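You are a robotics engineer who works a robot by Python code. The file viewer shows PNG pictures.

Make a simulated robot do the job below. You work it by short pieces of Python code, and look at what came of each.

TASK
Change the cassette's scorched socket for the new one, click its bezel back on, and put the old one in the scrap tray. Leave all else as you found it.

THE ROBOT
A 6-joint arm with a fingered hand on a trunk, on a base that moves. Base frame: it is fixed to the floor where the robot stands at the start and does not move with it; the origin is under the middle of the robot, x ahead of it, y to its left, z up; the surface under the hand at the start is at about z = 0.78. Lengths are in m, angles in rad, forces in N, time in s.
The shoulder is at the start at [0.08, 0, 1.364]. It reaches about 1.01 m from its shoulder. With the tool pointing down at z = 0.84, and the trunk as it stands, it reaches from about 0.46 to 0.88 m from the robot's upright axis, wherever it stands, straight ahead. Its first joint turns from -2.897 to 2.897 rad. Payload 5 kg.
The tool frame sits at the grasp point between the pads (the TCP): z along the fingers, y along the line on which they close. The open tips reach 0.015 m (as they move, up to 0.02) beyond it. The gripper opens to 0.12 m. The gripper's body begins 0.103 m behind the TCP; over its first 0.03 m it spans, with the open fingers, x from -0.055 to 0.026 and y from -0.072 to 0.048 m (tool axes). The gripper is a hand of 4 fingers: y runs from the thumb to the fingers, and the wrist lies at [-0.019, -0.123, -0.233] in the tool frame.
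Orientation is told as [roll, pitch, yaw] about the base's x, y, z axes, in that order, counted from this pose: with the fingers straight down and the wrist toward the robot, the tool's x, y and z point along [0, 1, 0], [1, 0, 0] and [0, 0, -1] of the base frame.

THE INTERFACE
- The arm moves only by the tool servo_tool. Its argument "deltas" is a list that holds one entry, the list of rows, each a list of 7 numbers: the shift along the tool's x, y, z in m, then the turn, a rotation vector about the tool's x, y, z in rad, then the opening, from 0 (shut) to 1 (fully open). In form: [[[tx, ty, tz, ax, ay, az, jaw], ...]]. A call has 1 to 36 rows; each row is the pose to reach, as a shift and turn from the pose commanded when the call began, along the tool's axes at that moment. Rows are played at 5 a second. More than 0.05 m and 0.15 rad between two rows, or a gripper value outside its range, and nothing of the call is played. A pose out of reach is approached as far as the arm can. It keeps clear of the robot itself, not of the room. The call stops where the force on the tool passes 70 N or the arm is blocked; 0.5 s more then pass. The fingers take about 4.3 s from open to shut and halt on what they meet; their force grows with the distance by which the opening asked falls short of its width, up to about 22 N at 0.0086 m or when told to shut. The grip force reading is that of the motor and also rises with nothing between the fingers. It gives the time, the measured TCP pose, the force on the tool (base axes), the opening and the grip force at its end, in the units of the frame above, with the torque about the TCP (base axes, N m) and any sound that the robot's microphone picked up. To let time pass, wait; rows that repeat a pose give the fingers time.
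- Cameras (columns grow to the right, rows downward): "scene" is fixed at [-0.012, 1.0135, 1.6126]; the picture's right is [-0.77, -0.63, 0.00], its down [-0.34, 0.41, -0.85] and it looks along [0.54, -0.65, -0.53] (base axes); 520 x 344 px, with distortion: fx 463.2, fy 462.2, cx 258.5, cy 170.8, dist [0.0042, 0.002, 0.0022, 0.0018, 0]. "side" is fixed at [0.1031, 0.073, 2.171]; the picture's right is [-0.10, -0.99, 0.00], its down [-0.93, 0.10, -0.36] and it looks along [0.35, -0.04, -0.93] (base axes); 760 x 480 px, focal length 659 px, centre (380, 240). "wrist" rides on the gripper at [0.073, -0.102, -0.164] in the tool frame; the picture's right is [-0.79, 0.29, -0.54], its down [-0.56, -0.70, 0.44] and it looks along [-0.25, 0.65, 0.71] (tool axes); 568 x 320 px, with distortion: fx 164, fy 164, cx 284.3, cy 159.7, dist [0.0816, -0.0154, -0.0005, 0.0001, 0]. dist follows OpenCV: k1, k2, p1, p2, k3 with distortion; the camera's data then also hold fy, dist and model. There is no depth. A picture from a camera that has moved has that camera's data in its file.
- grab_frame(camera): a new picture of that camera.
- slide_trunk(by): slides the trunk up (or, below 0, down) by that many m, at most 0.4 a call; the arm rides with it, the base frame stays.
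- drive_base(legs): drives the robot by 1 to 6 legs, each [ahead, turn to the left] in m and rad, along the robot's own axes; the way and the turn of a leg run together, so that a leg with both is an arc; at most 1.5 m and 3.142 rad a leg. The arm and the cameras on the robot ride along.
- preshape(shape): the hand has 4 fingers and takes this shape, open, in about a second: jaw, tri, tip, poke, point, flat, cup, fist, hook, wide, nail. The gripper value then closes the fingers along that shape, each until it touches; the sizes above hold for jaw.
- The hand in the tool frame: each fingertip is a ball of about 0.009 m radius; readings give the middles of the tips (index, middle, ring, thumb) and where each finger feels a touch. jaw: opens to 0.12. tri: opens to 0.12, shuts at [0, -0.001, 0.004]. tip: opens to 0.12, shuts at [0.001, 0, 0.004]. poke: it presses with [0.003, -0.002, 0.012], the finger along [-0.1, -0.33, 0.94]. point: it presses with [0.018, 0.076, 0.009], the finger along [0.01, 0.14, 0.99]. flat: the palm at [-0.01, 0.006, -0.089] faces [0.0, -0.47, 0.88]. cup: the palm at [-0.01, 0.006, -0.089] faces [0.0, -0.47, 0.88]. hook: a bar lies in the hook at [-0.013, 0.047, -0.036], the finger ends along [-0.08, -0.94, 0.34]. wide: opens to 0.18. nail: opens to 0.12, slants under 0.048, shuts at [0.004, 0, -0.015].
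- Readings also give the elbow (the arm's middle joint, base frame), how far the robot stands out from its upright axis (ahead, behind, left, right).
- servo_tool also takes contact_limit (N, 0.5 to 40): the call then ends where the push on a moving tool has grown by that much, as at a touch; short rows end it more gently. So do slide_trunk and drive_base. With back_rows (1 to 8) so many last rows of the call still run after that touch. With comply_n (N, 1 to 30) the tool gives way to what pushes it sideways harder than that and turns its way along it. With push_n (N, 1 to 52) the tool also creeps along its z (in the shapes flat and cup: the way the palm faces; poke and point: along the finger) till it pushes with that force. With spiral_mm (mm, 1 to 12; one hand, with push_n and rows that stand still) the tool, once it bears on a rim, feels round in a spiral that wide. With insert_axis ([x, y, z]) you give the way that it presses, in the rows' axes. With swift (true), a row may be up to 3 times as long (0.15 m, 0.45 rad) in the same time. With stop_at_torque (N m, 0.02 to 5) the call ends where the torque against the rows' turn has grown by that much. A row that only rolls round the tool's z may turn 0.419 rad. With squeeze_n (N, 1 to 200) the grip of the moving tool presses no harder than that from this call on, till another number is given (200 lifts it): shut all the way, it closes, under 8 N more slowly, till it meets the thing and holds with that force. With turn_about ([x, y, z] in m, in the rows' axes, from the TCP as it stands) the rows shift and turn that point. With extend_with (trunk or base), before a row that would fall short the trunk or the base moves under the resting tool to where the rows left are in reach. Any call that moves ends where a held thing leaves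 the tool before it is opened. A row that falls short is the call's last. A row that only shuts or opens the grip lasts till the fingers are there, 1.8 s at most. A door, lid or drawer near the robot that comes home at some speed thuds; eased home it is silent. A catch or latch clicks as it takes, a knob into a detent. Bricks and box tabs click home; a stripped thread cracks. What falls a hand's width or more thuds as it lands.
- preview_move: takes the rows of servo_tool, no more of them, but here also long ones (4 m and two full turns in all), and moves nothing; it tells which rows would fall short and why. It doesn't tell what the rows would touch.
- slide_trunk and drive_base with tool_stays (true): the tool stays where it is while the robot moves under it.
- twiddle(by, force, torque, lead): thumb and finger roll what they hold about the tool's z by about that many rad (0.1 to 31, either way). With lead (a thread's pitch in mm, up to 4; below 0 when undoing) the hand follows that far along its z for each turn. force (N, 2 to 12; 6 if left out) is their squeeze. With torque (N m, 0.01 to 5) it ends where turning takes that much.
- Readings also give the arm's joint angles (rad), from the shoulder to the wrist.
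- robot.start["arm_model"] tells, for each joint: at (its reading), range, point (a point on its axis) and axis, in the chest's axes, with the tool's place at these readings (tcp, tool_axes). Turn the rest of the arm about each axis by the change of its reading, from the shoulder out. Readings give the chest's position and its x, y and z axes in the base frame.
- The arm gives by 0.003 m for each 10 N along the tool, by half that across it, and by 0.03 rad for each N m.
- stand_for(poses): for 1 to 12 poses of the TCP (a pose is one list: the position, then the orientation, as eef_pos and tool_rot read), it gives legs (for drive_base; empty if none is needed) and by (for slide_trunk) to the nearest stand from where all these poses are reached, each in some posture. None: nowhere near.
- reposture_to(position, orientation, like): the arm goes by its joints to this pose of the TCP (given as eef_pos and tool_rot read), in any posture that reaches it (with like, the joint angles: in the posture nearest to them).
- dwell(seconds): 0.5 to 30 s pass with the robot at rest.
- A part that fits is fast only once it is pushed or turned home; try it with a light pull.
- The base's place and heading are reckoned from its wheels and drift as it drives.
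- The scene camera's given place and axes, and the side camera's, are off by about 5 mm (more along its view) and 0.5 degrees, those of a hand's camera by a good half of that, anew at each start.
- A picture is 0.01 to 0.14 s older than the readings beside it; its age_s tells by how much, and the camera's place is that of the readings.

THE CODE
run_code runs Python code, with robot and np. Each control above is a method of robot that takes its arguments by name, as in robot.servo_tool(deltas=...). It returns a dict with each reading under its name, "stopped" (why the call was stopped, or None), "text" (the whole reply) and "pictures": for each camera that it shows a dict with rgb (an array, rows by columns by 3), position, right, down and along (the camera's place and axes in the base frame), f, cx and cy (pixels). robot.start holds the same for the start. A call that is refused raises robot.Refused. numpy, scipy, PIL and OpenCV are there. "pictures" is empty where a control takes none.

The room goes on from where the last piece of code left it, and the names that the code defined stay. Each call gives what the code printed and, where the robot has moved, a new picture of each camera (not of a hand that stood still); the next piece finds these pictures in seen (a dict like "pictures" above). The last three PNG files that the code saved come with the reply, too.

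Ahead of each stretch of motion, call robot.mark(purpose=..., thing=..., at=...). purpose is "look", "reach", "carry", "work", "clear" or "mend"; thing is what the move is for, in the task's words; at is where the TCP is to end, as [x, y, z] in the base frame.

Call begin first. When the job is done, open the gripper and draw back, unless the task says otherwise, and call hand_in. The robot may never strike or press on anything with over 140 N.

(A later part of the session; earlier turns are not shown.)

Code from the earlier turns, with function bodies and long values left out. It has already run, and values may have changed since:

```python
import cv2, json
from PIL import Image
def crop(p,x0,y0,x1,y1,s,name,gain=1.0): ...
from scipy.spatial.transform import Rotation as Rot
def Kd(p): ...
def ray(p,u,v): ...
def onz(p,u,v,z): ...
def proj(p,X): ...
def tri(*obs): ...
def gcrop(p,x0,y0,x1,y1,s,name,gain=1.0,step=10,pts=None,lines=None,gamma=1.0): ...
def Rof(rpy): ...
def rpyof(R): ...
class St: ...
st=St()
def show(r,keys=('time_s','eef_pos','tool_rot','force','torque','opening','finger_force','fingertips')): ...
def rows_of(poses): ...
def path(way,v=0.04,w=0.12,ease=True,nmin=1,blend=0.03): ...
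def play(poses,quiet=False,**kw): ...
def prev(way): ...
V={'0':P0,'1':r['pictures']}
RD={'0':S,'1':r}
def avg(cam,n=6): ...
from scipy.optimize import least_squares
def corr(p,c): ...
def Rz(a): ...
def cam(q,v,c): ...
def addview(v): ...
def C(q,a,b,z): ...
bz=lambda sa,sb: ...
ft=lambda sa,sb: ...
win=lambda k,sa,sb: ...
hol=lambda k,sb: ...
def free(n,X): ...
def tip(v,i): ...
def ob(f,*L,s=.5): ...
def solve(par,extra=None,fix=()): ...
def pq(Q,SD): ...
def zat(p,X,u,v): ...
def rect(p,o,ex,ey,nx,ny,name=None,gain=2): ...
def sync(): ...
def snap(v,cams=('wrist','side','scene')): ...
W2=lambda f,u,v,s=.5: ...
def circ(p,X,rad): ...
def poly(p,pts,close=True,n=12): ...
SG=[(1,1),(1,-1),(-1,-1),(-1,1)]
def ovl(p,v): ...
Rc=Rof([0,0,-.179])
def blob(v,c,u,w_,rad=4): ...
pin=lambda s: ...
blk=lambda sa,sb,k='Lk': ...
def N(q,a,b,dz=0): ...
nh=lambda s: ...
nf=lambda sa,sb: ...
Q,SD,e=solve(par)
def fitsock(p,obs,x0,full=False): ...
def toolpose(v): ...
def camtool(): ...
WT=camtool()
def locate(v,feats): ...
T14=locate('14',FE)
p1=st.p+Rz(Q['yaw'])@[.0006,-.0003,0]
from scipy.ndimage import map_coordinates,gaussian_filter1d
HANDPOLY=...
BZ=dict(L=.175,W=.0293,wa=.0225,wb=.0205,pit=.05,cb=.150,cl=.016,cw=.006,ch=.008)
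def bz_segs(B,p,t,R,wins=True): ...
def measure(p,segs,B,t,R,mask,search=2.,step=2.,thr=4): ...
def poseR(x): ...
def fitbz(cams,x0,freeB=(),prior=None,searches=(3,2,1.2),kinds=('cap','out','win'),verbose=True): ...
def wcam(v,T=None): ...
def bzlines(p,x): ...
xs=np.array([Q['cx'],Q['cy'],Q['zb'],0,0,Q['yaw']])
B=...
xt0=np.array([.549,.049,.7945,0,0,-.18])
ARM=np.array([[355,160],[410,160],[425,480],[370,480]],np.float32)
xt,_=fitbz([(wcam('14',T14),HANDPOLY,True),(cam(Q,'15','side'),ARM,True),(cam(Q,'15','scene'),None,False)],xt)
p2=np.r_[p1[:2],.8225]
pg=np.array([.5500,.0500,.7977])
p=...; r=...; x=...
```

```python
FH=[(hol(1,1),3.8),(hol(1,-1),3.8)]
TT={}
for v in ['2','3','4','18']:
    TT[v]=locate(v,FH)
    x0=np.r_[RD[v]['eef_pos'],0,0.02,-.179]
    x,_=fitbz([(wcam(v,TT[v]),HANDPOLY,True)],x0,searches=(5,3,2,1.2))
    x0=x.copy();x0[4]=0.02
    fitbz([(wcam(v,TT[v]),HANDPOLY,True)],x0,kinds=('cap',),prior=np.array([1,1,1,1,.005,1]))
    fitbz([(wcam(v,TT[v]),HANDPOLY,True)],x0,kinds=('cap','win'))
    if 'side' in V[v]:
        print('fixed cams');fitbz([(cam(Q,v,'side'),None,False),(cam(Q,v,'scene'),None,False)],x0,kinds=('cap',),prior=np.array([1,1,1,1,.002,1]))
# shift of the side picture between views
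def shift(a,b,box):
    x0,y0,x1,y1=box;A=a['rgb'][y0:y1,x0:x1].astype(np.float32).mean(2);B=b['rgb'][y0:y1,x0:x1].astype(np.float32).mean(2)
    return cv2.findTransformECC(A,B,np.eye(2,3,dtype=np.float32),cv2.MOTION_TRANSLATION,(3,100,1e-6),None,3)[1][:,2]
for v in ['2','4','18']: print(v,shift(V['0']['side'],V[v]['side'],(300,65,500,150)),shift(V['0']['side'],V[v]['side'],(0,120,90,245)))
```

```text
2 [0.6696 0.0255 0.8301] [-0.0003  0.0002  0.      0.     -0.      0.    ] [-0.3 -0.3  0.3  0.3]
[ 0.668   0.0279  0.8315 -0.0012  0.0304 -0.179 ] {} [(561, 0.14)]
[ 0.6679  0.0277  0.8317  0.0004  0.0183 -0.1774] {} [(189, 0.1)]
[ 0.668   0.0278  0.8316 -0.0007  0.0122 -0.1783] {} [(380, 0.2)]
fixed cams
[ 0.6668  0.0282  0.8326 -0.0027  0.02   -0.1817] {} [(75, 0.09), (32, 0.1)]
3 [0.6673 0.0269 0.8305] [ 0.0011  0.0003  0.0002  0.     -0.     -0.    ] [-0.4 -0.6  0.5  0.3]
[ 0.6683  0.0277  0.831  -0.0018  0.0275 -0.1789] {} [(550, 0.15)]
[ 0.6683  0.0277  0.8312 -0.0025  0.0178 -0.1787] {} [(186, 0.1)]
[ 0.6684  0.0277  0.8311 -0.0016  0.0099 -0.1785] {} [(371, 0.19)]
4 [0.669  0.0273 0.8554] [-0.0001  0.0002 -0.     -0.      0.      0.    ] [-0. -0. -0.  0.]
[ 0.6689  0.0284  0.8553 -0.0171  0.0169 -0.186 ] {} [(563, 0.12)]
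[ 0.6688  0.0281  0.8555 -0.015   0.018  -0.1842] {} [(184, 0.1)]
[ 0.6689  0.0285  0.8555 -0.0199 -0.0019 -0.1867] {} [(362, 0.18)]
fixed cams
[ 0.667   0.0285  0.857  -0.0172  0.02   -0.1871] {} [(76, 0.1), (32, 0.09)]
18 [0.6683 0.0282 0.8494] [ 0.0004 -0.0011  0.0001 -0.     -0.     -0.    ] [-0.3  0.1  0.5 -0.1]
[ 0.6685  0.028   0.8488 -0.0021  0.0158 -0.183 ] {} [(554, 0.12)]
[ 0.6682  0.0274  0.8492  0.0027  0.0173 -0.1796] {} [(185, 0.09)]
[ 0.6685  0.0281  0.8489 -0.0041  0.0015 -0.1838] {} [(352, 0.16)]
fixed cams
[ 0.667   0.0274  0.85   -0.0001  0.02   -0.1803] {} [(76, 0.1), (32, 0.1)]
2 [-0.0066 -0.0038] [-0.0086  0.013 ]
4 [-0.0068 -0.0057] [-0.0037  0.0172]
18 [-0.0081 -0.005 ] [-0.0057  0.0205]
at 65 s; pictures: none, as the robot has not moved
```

```python
p1=st.p+[-.0001,.0002,0];Rb=Rof([0,0,-.178])
zs=[.847,.844,.842,.840,.838,.8365,.835,.8335,.832,.8305,.829,.8275]
r=play([(np.r_[p1[:2],z],Rb,0.) for z in zs],contact_limit=5)
snap('19')
def chk(v):
    TT[v]=locate(v,FH)
    x0=np.r_[.668,.028,RD[v]['eef_pos'][2],0,0.02,-.179]
    x,_=fitbz([(wcam(v,TT[v]),HANDPOLY,True)],x0,searches=(5,3,2,1.2))
    x0=x.copy();x0[4]=0.02
    fitbz([(wcam(v,TT[v]),HANDPOLY,True)],x0,kinds=('cap',),prior=np.array([1,1,1,1,.005,1]))
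    fitbz([(cam(Q,v,'side'),None,False),(cam(Q,v,'scene'),None,False)],x0,kinds=('cap',),prior=np.array([1,1,1,1,.002,1]))
    gcrop(V[v]['wrist'],70,50,400,300,4,'a.png',2)
    gcrop(V[v]['scene'],235,130,345,228,10,'b.png',2.5)
chk('19')
```

```text
time_s: 67.6
eef_pos: [0.6691, 0.0276, 0.8307]
tool_rot: [0.001, 0.002, -0.177]
force: [-0.3, -0.3, -2.2]
torque: [0.02, 0.01, -0.03]
opening: 0.0516
finger_force: 18.3
shape: tri
fingertips: [[0.0118, 0.0346, 0.0055], [-0.0111, 0.0331, 0.0053], [-0.033, -0.0065, -0.0779], [-0.0007, -0.0379, 0.0045]]
touch: [[0.011, 0.0276, 0.0049], [-0.0109, 0.0283, 0.0054], -, [-0.0001, -0.031, 0.004]]
joints allow a turn about the tool's z of: [1.222, -1.92]
heard: snap
stopped in row 12: the force on the tool changed by as much as was asked; the commanded pose now lies on the row's line, as far along as the tool got
STOPPED stopped in row 12: the force on the tool changed by as much as was asked; the commanded pose now lies on the row's line, as far along as the tool got
cmd [0.6691 0.0276 0.8307] [ 0.     0.    -0.178]
19 [0.6691 0.0276 0.8307] [ 0.     -0.0001  0.0001  0.     -0.     -0.    ] [-1.  -0.7  1.1  0.7]
[ 0.6686  0.0278  0.8303 -0.      0.0283 -0.1806] {} [(568, 0.12)]
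[ 0.6686  0.0277  0.8305  0.0006  0.0183 -0.1798] {} [(185, 0.1)]
[ 0.6668  0.0281  0.8327 -0.0017  0.02   -0.18  ] {} [(75, 0.09), (32, 0.08)]
at 68 s; pictures: scene, wrist, side, a.png, b.png
```

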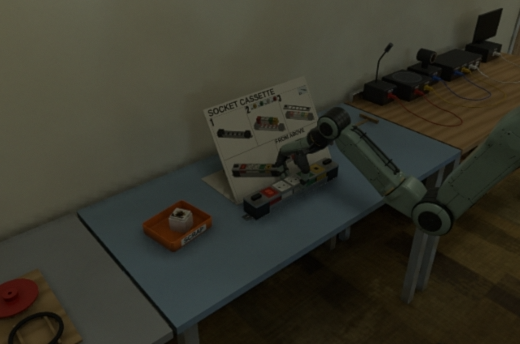

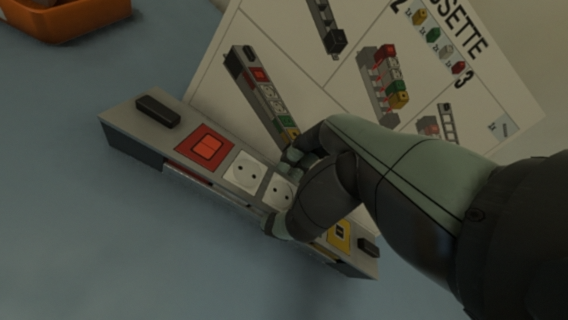

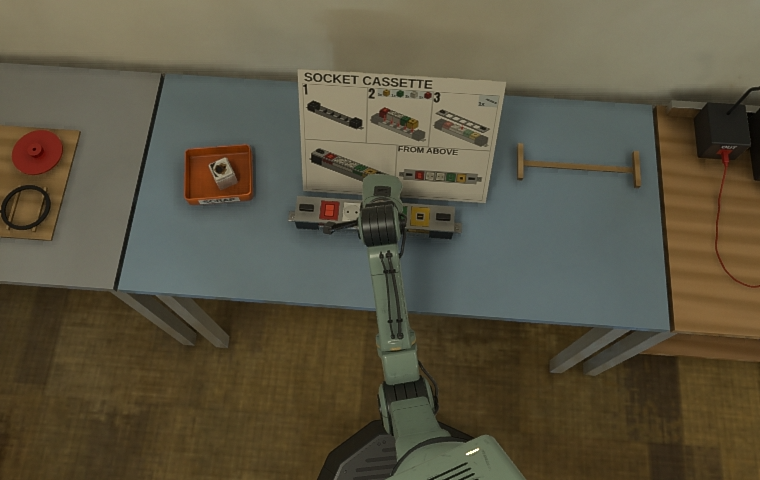

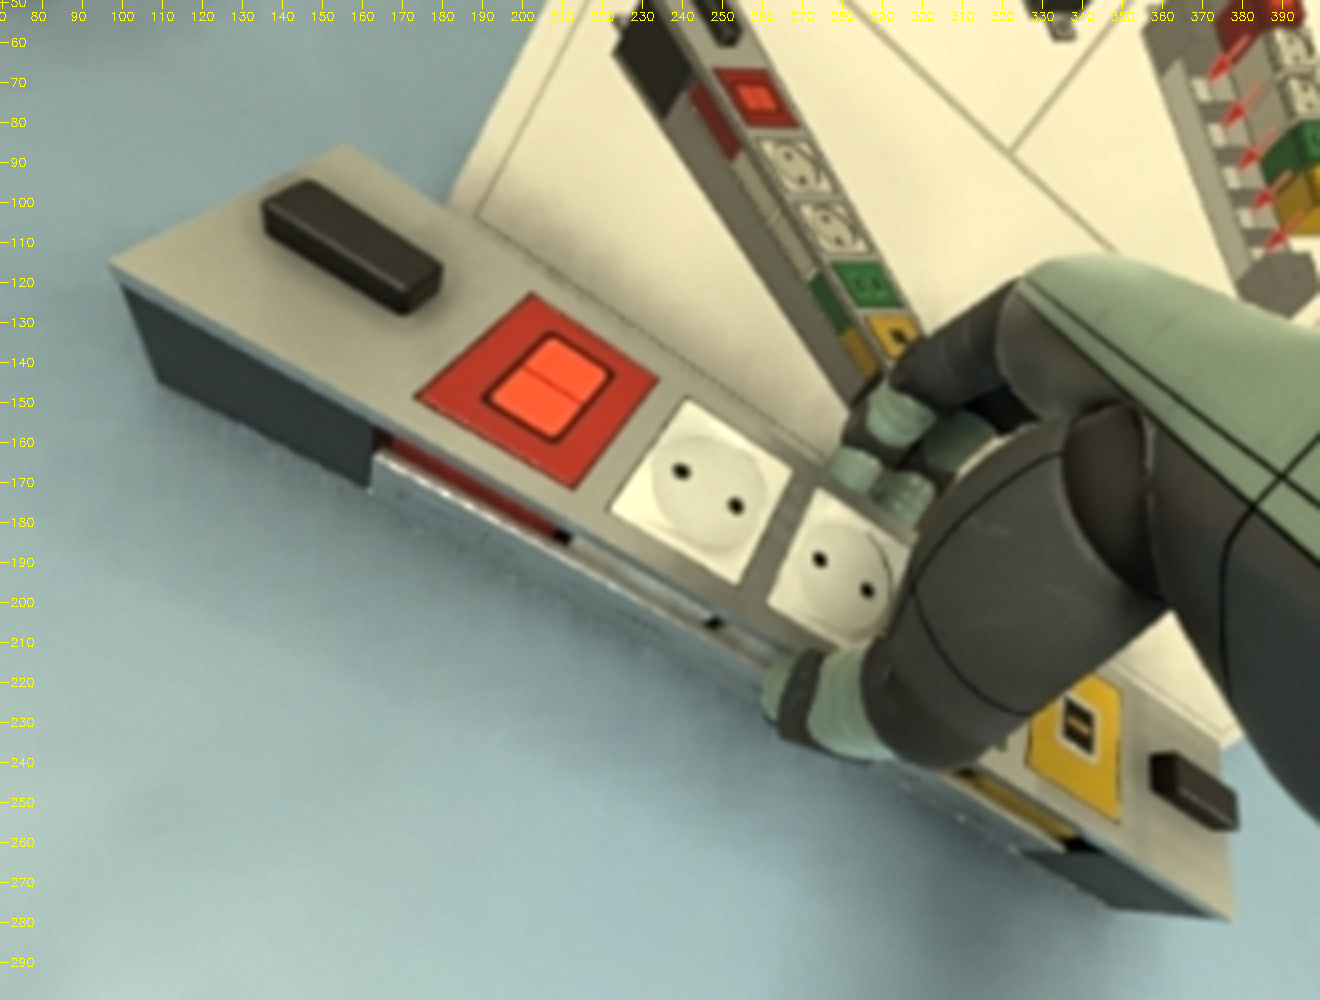

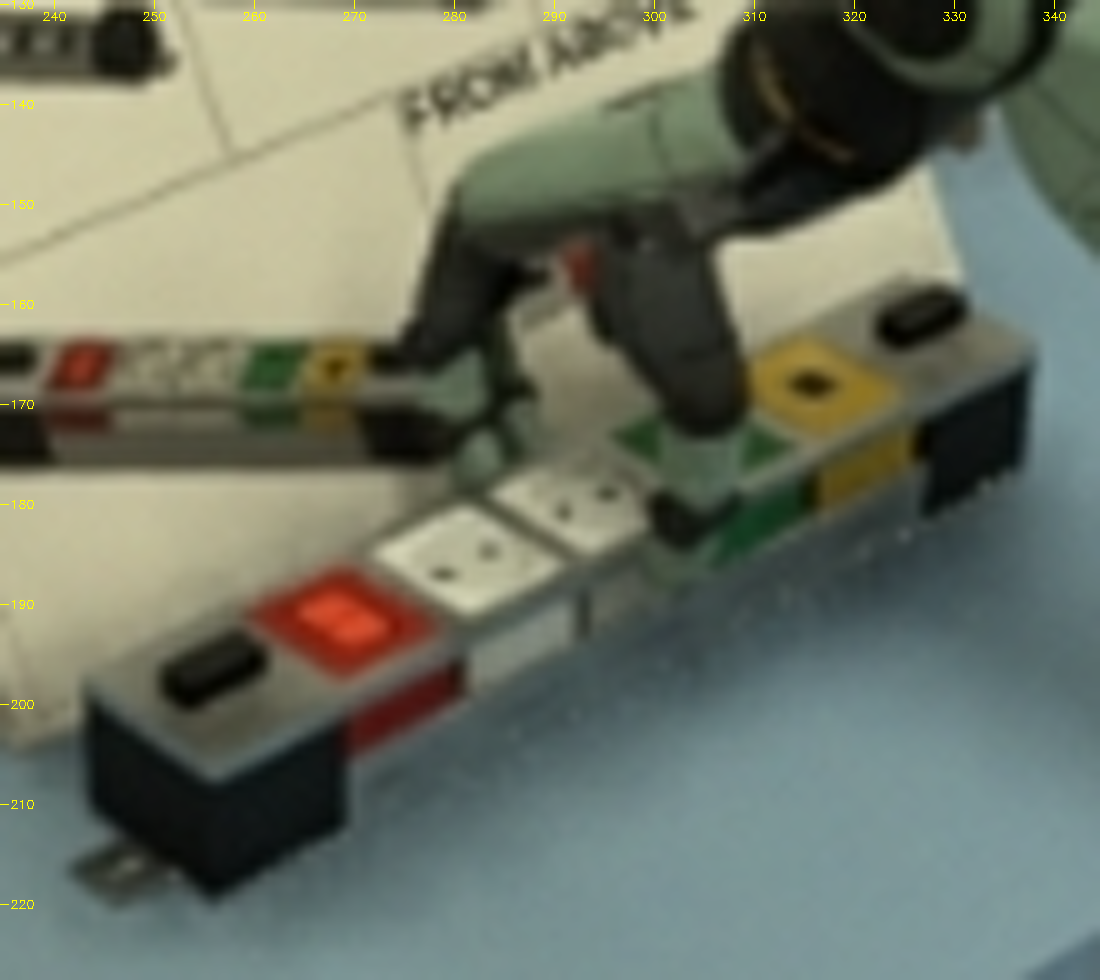

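```python
st.p=np.r_[p1[:2],.8307];p3=st.p.copy()
robot.mark(purpose="work",thing="bezel",at=list(map(float,p3)))
r=play([(p3+[0,0,z],Rb,0.) for z in (-.002,-.004,-.0055,-.006,-.006,-.006)])
r=play([(p3+[0,0,z],Rb,0.) for z in (-.004,-.002,0,.0012,.0012,.0012,.0012)])
snap('20');chk('20')
```

```text
time_s: 68.8
eef_pos: [0.669, 0.0279, 0.8313]
tool_rot: [0.001, 0.0, -0.177]
force: [-0.3, 0.1, 6.3]
mean force: [-1.65, -0.91, 6.4]
torque: [-0.01, 0.09, -0.02]
opening: 0.0514
finger_force: 17.6
shape: tri
fingertips: [[0.0118, 0.0346, 0.0055], [-0.0111, 0.0331, 0.0053], [-0.033, -0.0065, -0.0779], [-0.0007, -0.0379, 0.0045]]
touch: [[0.0113, 0.0278, 0.0031], [-0.0114, 0.0284, 0.0039], -, [0.0002, -0.0319, 0.0046]]
joints allow a turn about the tool's z of: [1.222, -1.92]
cmd [0.6681 0.0279 0.8247] [ 0.     0.    -0.178]
time_s: 70.5
eef_pos: [0.6693, 0.0276, 0.8315]
tool_rot: [0.001, 0.002, -0.176]
force: [0.4, -2.4, -4.1]
mean force: [1.01, -1.5, -3.56]
torque: [-0.01, -0.03, -0.02]
opening: 0.0512
finger_force: 17.6
shape: tri
fingertips: [[0.0118, 0.0346, 0.0055], [-0.0111, 0.0331, 0.0053], [-0.0331, -0.0061, -0.0777], [-0.0007, -0.0379, 0.0045]]
touch: [[0.0112, 0.0282, 0.0052], [-0.0112, 0.028, 0.0049], -, [-0.0001, -0.0309, 0.0039]]
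joints allow a turn about the tool's z of: [1.222, -1.92]
cmd [0.6681 0.0279 0.8319] [ 0.     0.    -0.178]
20 [0.6693 0.0276 0.8315] [-0.0004  0.0002  0.0001 -0.      0.      0.    ] [-0.8 -0.4  0.9  0.4]
[ 0.6684  0.0279  0.8308 -0.0003  0.0282 -0.1794] {} [(566, 0.14)]
[ 0.6684  0.0277  0.8311  0.0009  0.0168 -0.1781] {} [(185, 0.1)]
[ 0.6669  0.0281  0.8326 -0.0012  0.02   -0.18  ] {} [(75, 0.1), (32, 0.06)]
at 71 s; pictures: scene, wrist, side, a.png, b.png
```

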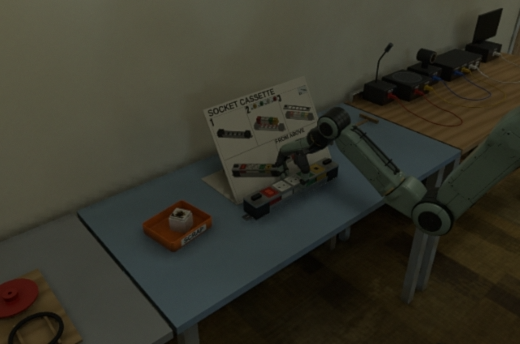

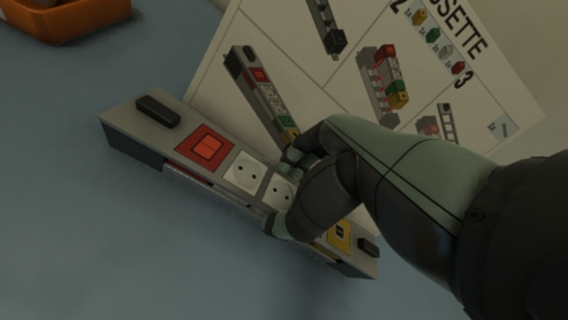

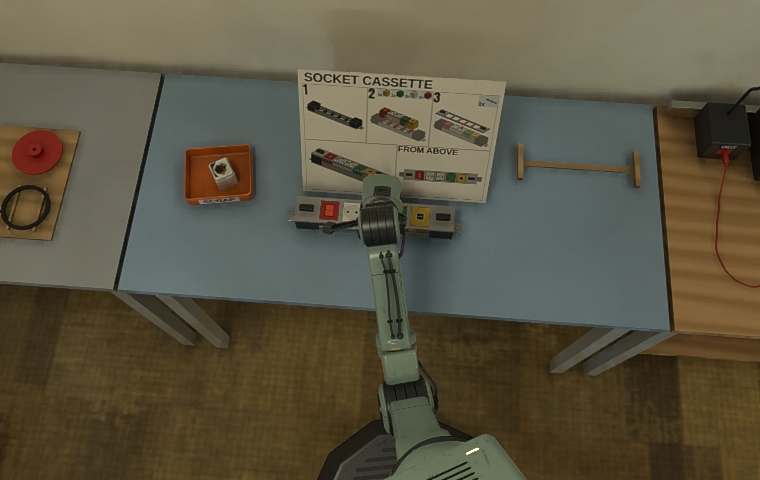

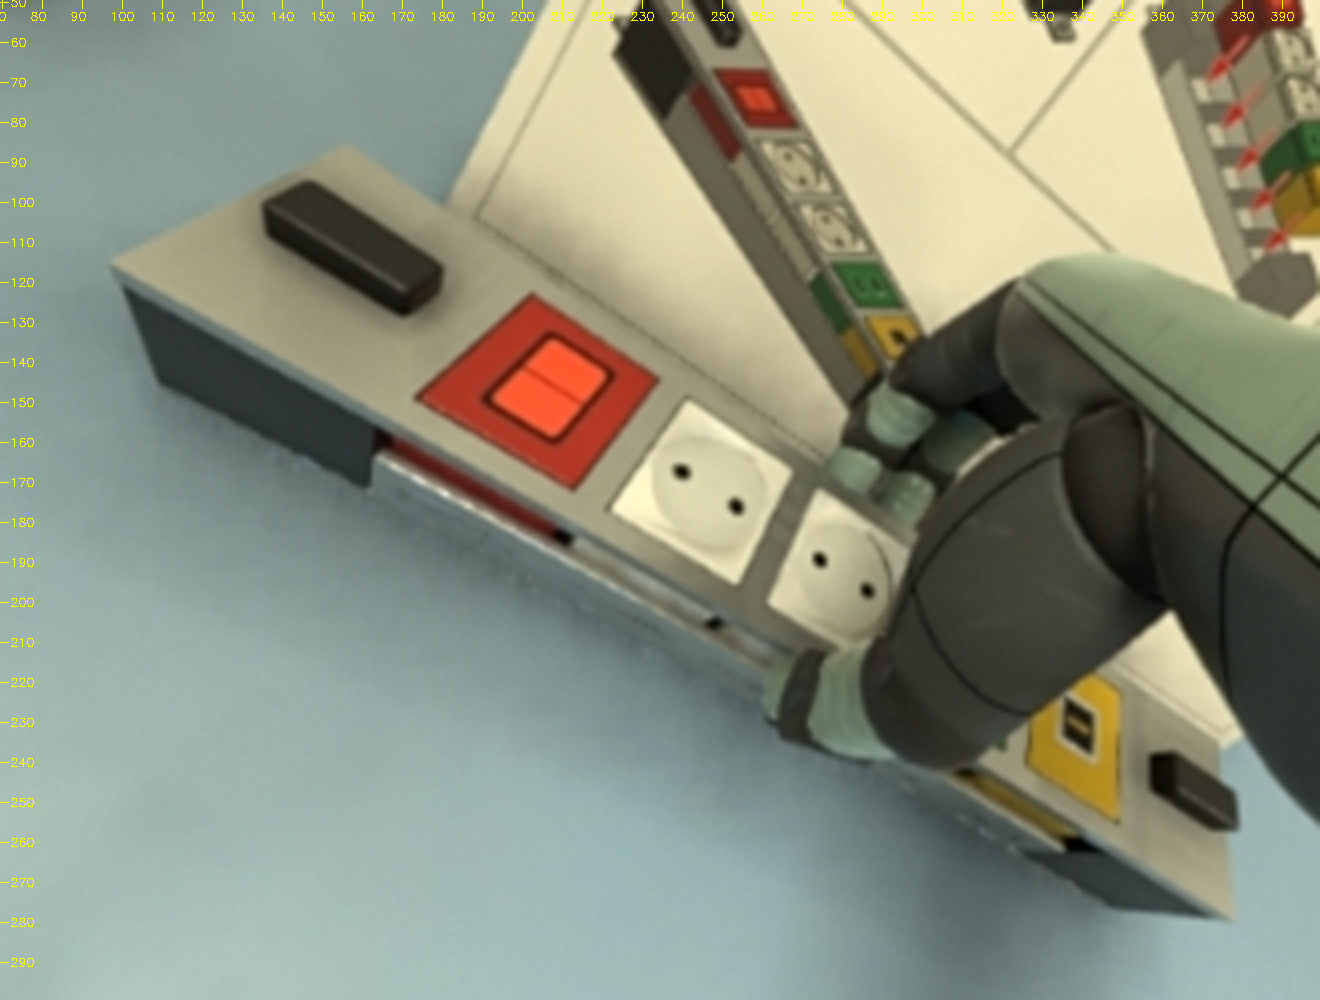

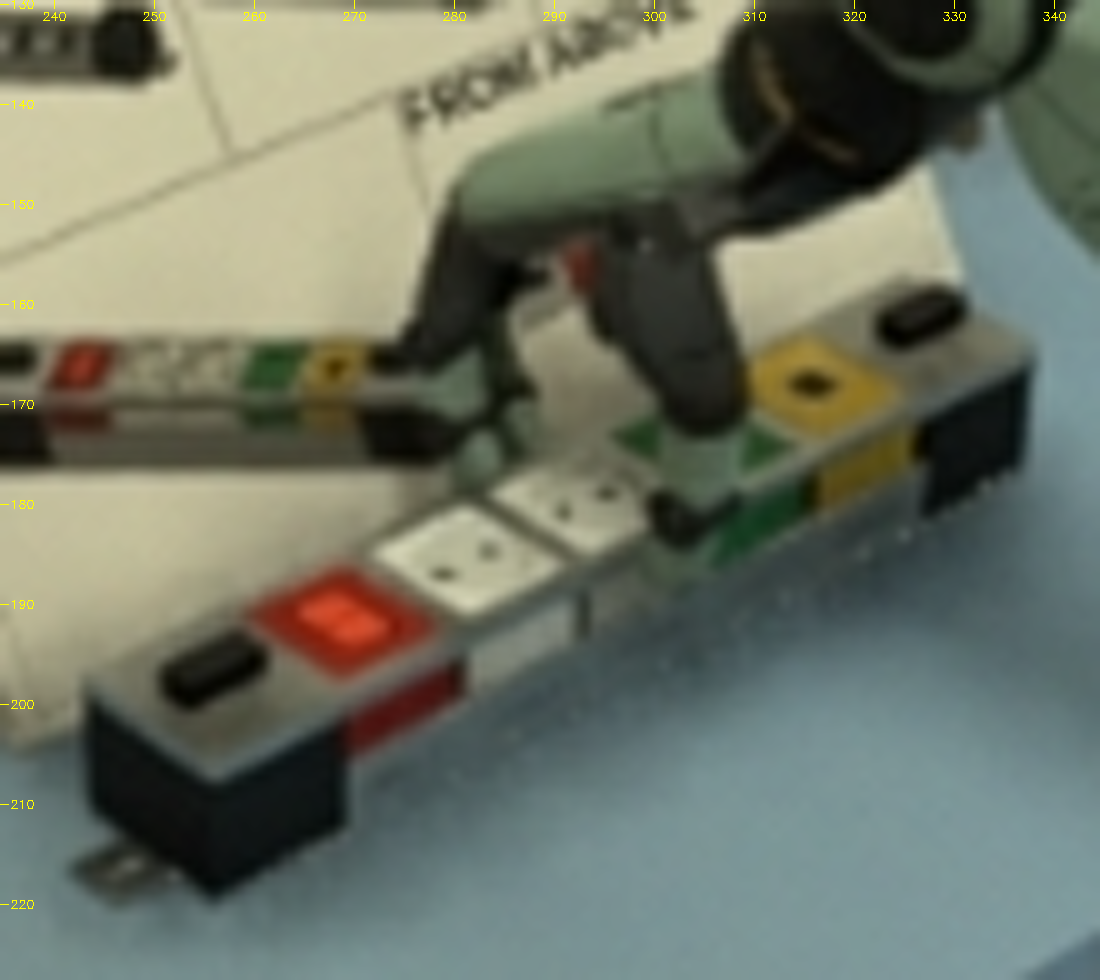

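```python
robot.mark(purpose="clear",thing="bezel",at=[0.58,0.0,0.97])
p4=p3+[0,0,-.0015]
r=play([(p4,Rb,0.),(p4,Rb,.47),(p4,Rb,.52),(p4,Rb,.57),(p4,Rb,.62)],quiet=True);print(r['opening'],r['force'],r.get('heard'),r['stopped'])
r=play(path([(p4+[0,0,.07],None,.72),([.58,0.0,.97],None,1.0)],v=.03,blend=.025))
snap('21')
x0=np.r_[.668,.028,.832,0,0.02,-.179]
for v in('1','21'):
    fitbz([(cam(Q,v,'side'),None,False),(cam(Q,v,'scene'),None,False)],x0,kinds=('cap',),prior=np.array([1,1,1,1,.002,1]))
gcrop(V['21']['scene'],135,130,350,275,6,'a.png',2.3)
gcrop(V['21']['wrist'],150,90,330,240,7,'b.png',2)
d=np.abs(V['21']['side']['rgb']-V['1']['side']['rgb']);Image.fromarray(np.clip(d*3,0,255).astype(np.uint8)).resize((1140,720)).save('c.png')
```

```text
0.074 [-0.3, 0.2, 0.8] None None
time_s: 74.9
eef_pos: [0.5879, 0.0021, 0.9656]
tool_rot: [0.001, 0.001, -0.176]
force: [0.1, -0.2, 0.5]
torque: [0.0, -0.01, -0.01]
opening: 0.1149
finger_force: 0.1
shape: tri
fingertips: [[0.0121, 0.0671, 0.0042], [-0.0112, 0.0681, 0.0054], [-0.0334, -0.008, -0.0657], [-0.0002, -0.0687, 0.003]]
out of reach, approached as far as the arm can: row 9 (row 9: joint 5 at its end (1 is at the shoulder); short by 0.005 m and 0.0 rad)
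joints allow a turn about the tool's z of: [0.0, -0.524]
cmd [0.58 0.   0.97] [ 0.     0.    -0.178]
[ 0.6668  0.0282  0.8326 -0.0031  0.02   -0.182 ] {} [(75, 0.1), (32, 0.08)]
[ 0.667   0.0281  0.8324 -0.0007  0.02   -0.1796] {} [(75, 0.1), (32, 0.09)]
at 75 s; pictures: scene, wrist, side, a.png, b.png, c.png
```

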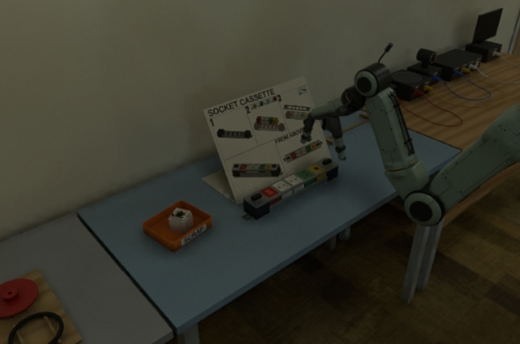

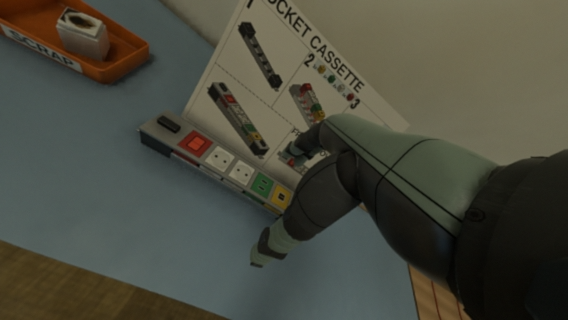

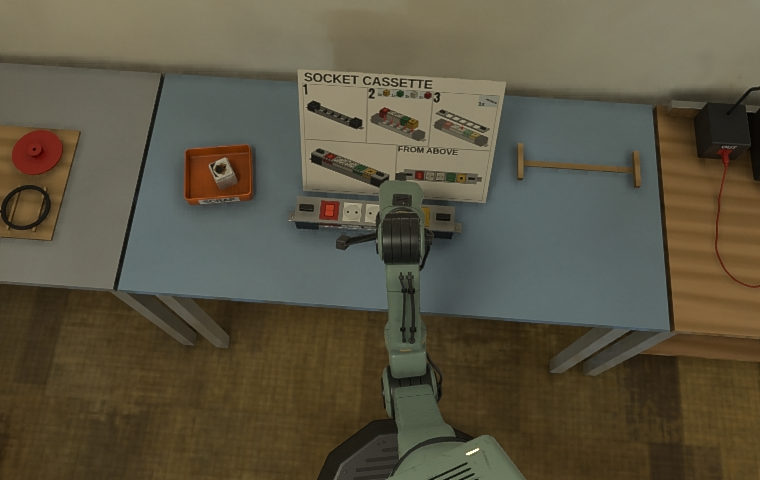

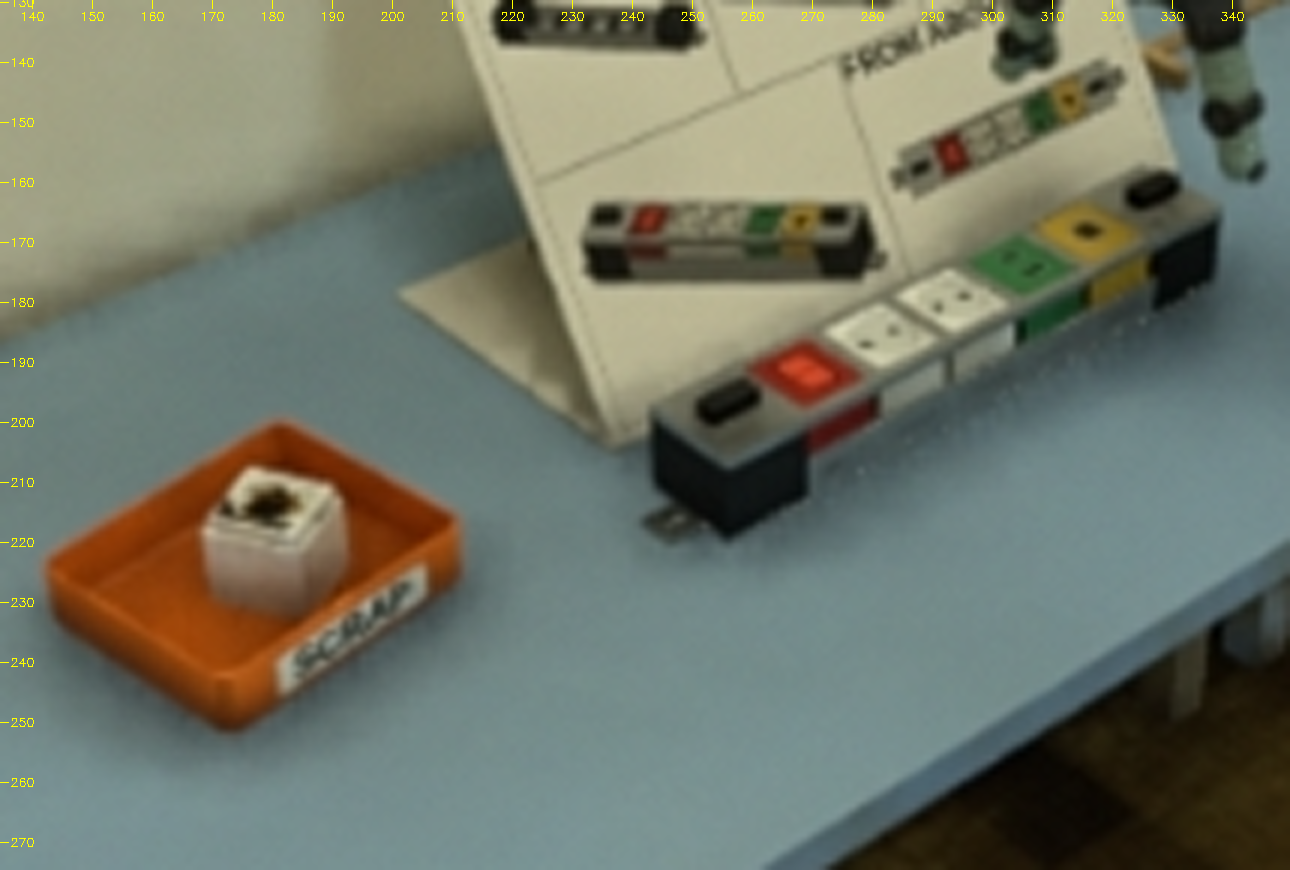

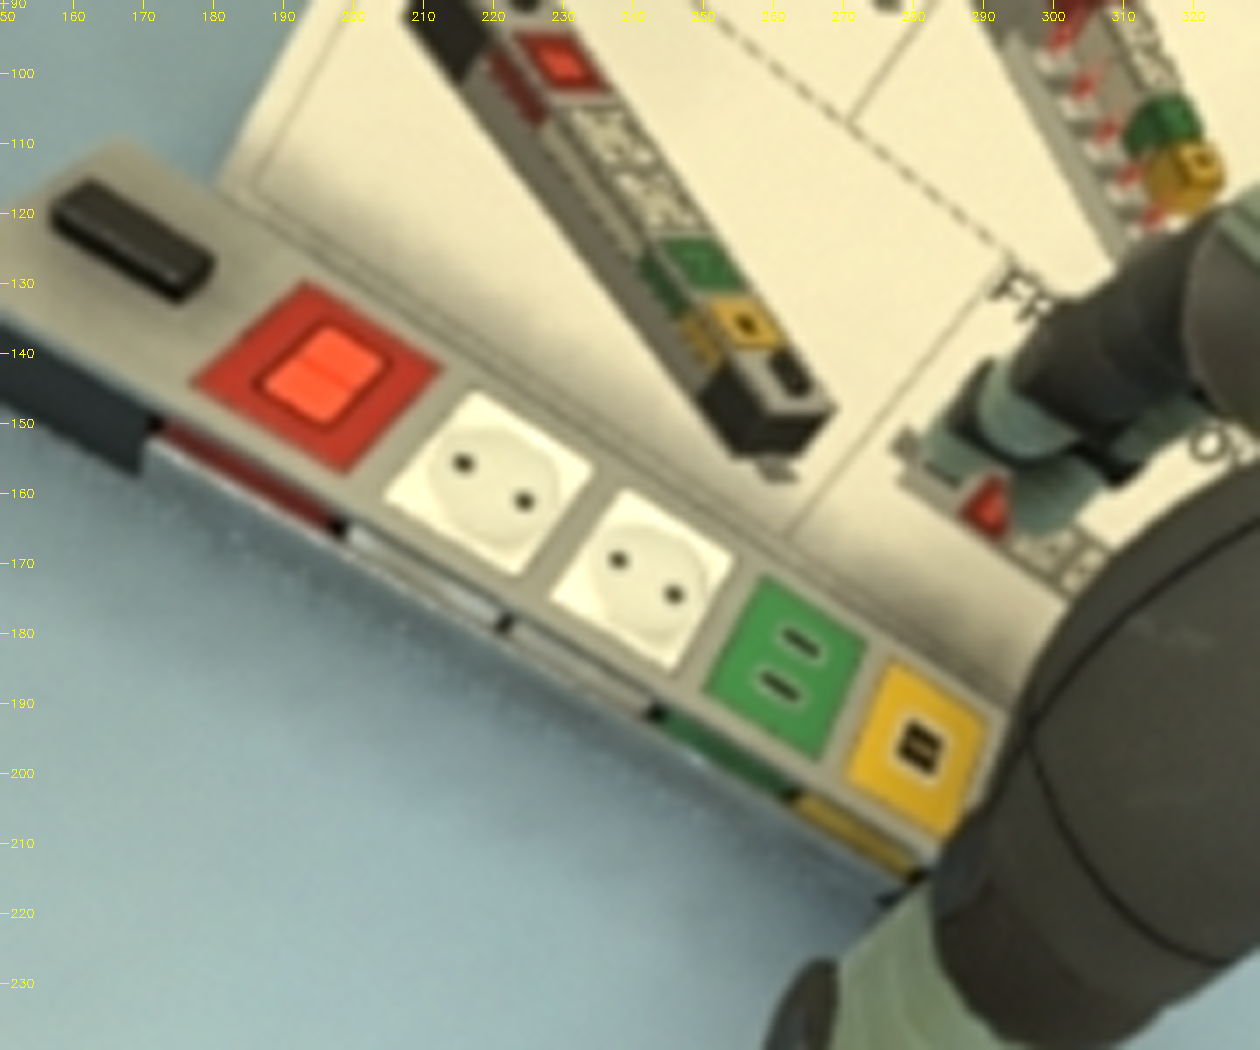

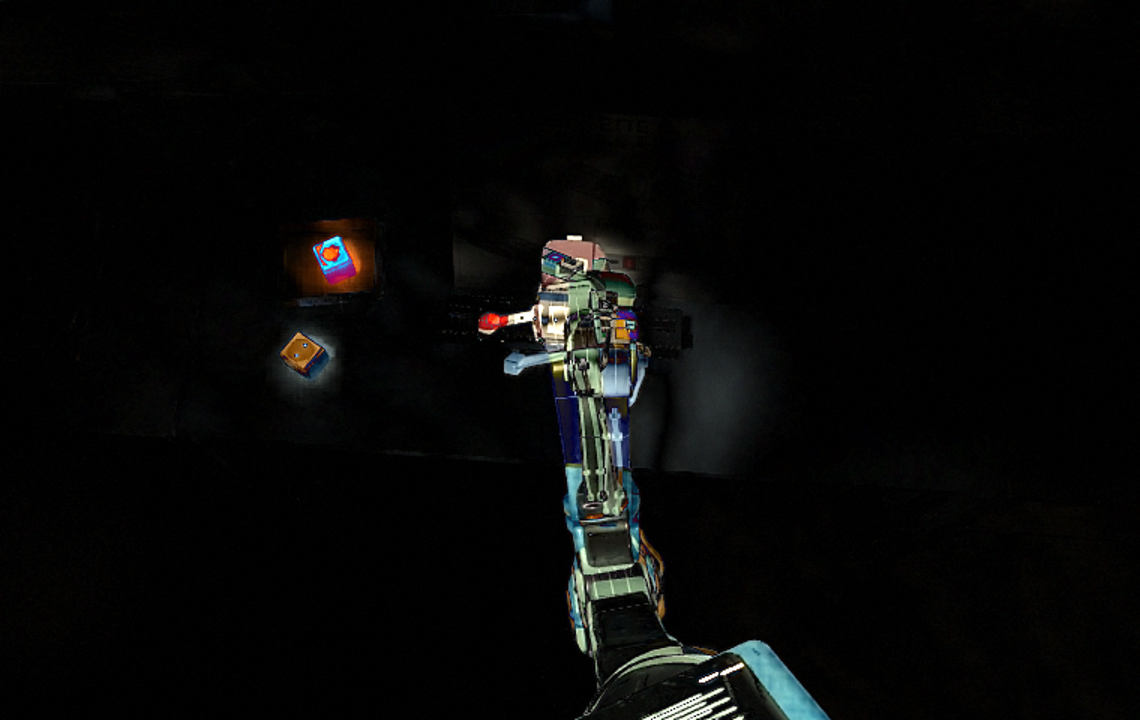

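Request:
hand_in()

```text
Handed in.
```

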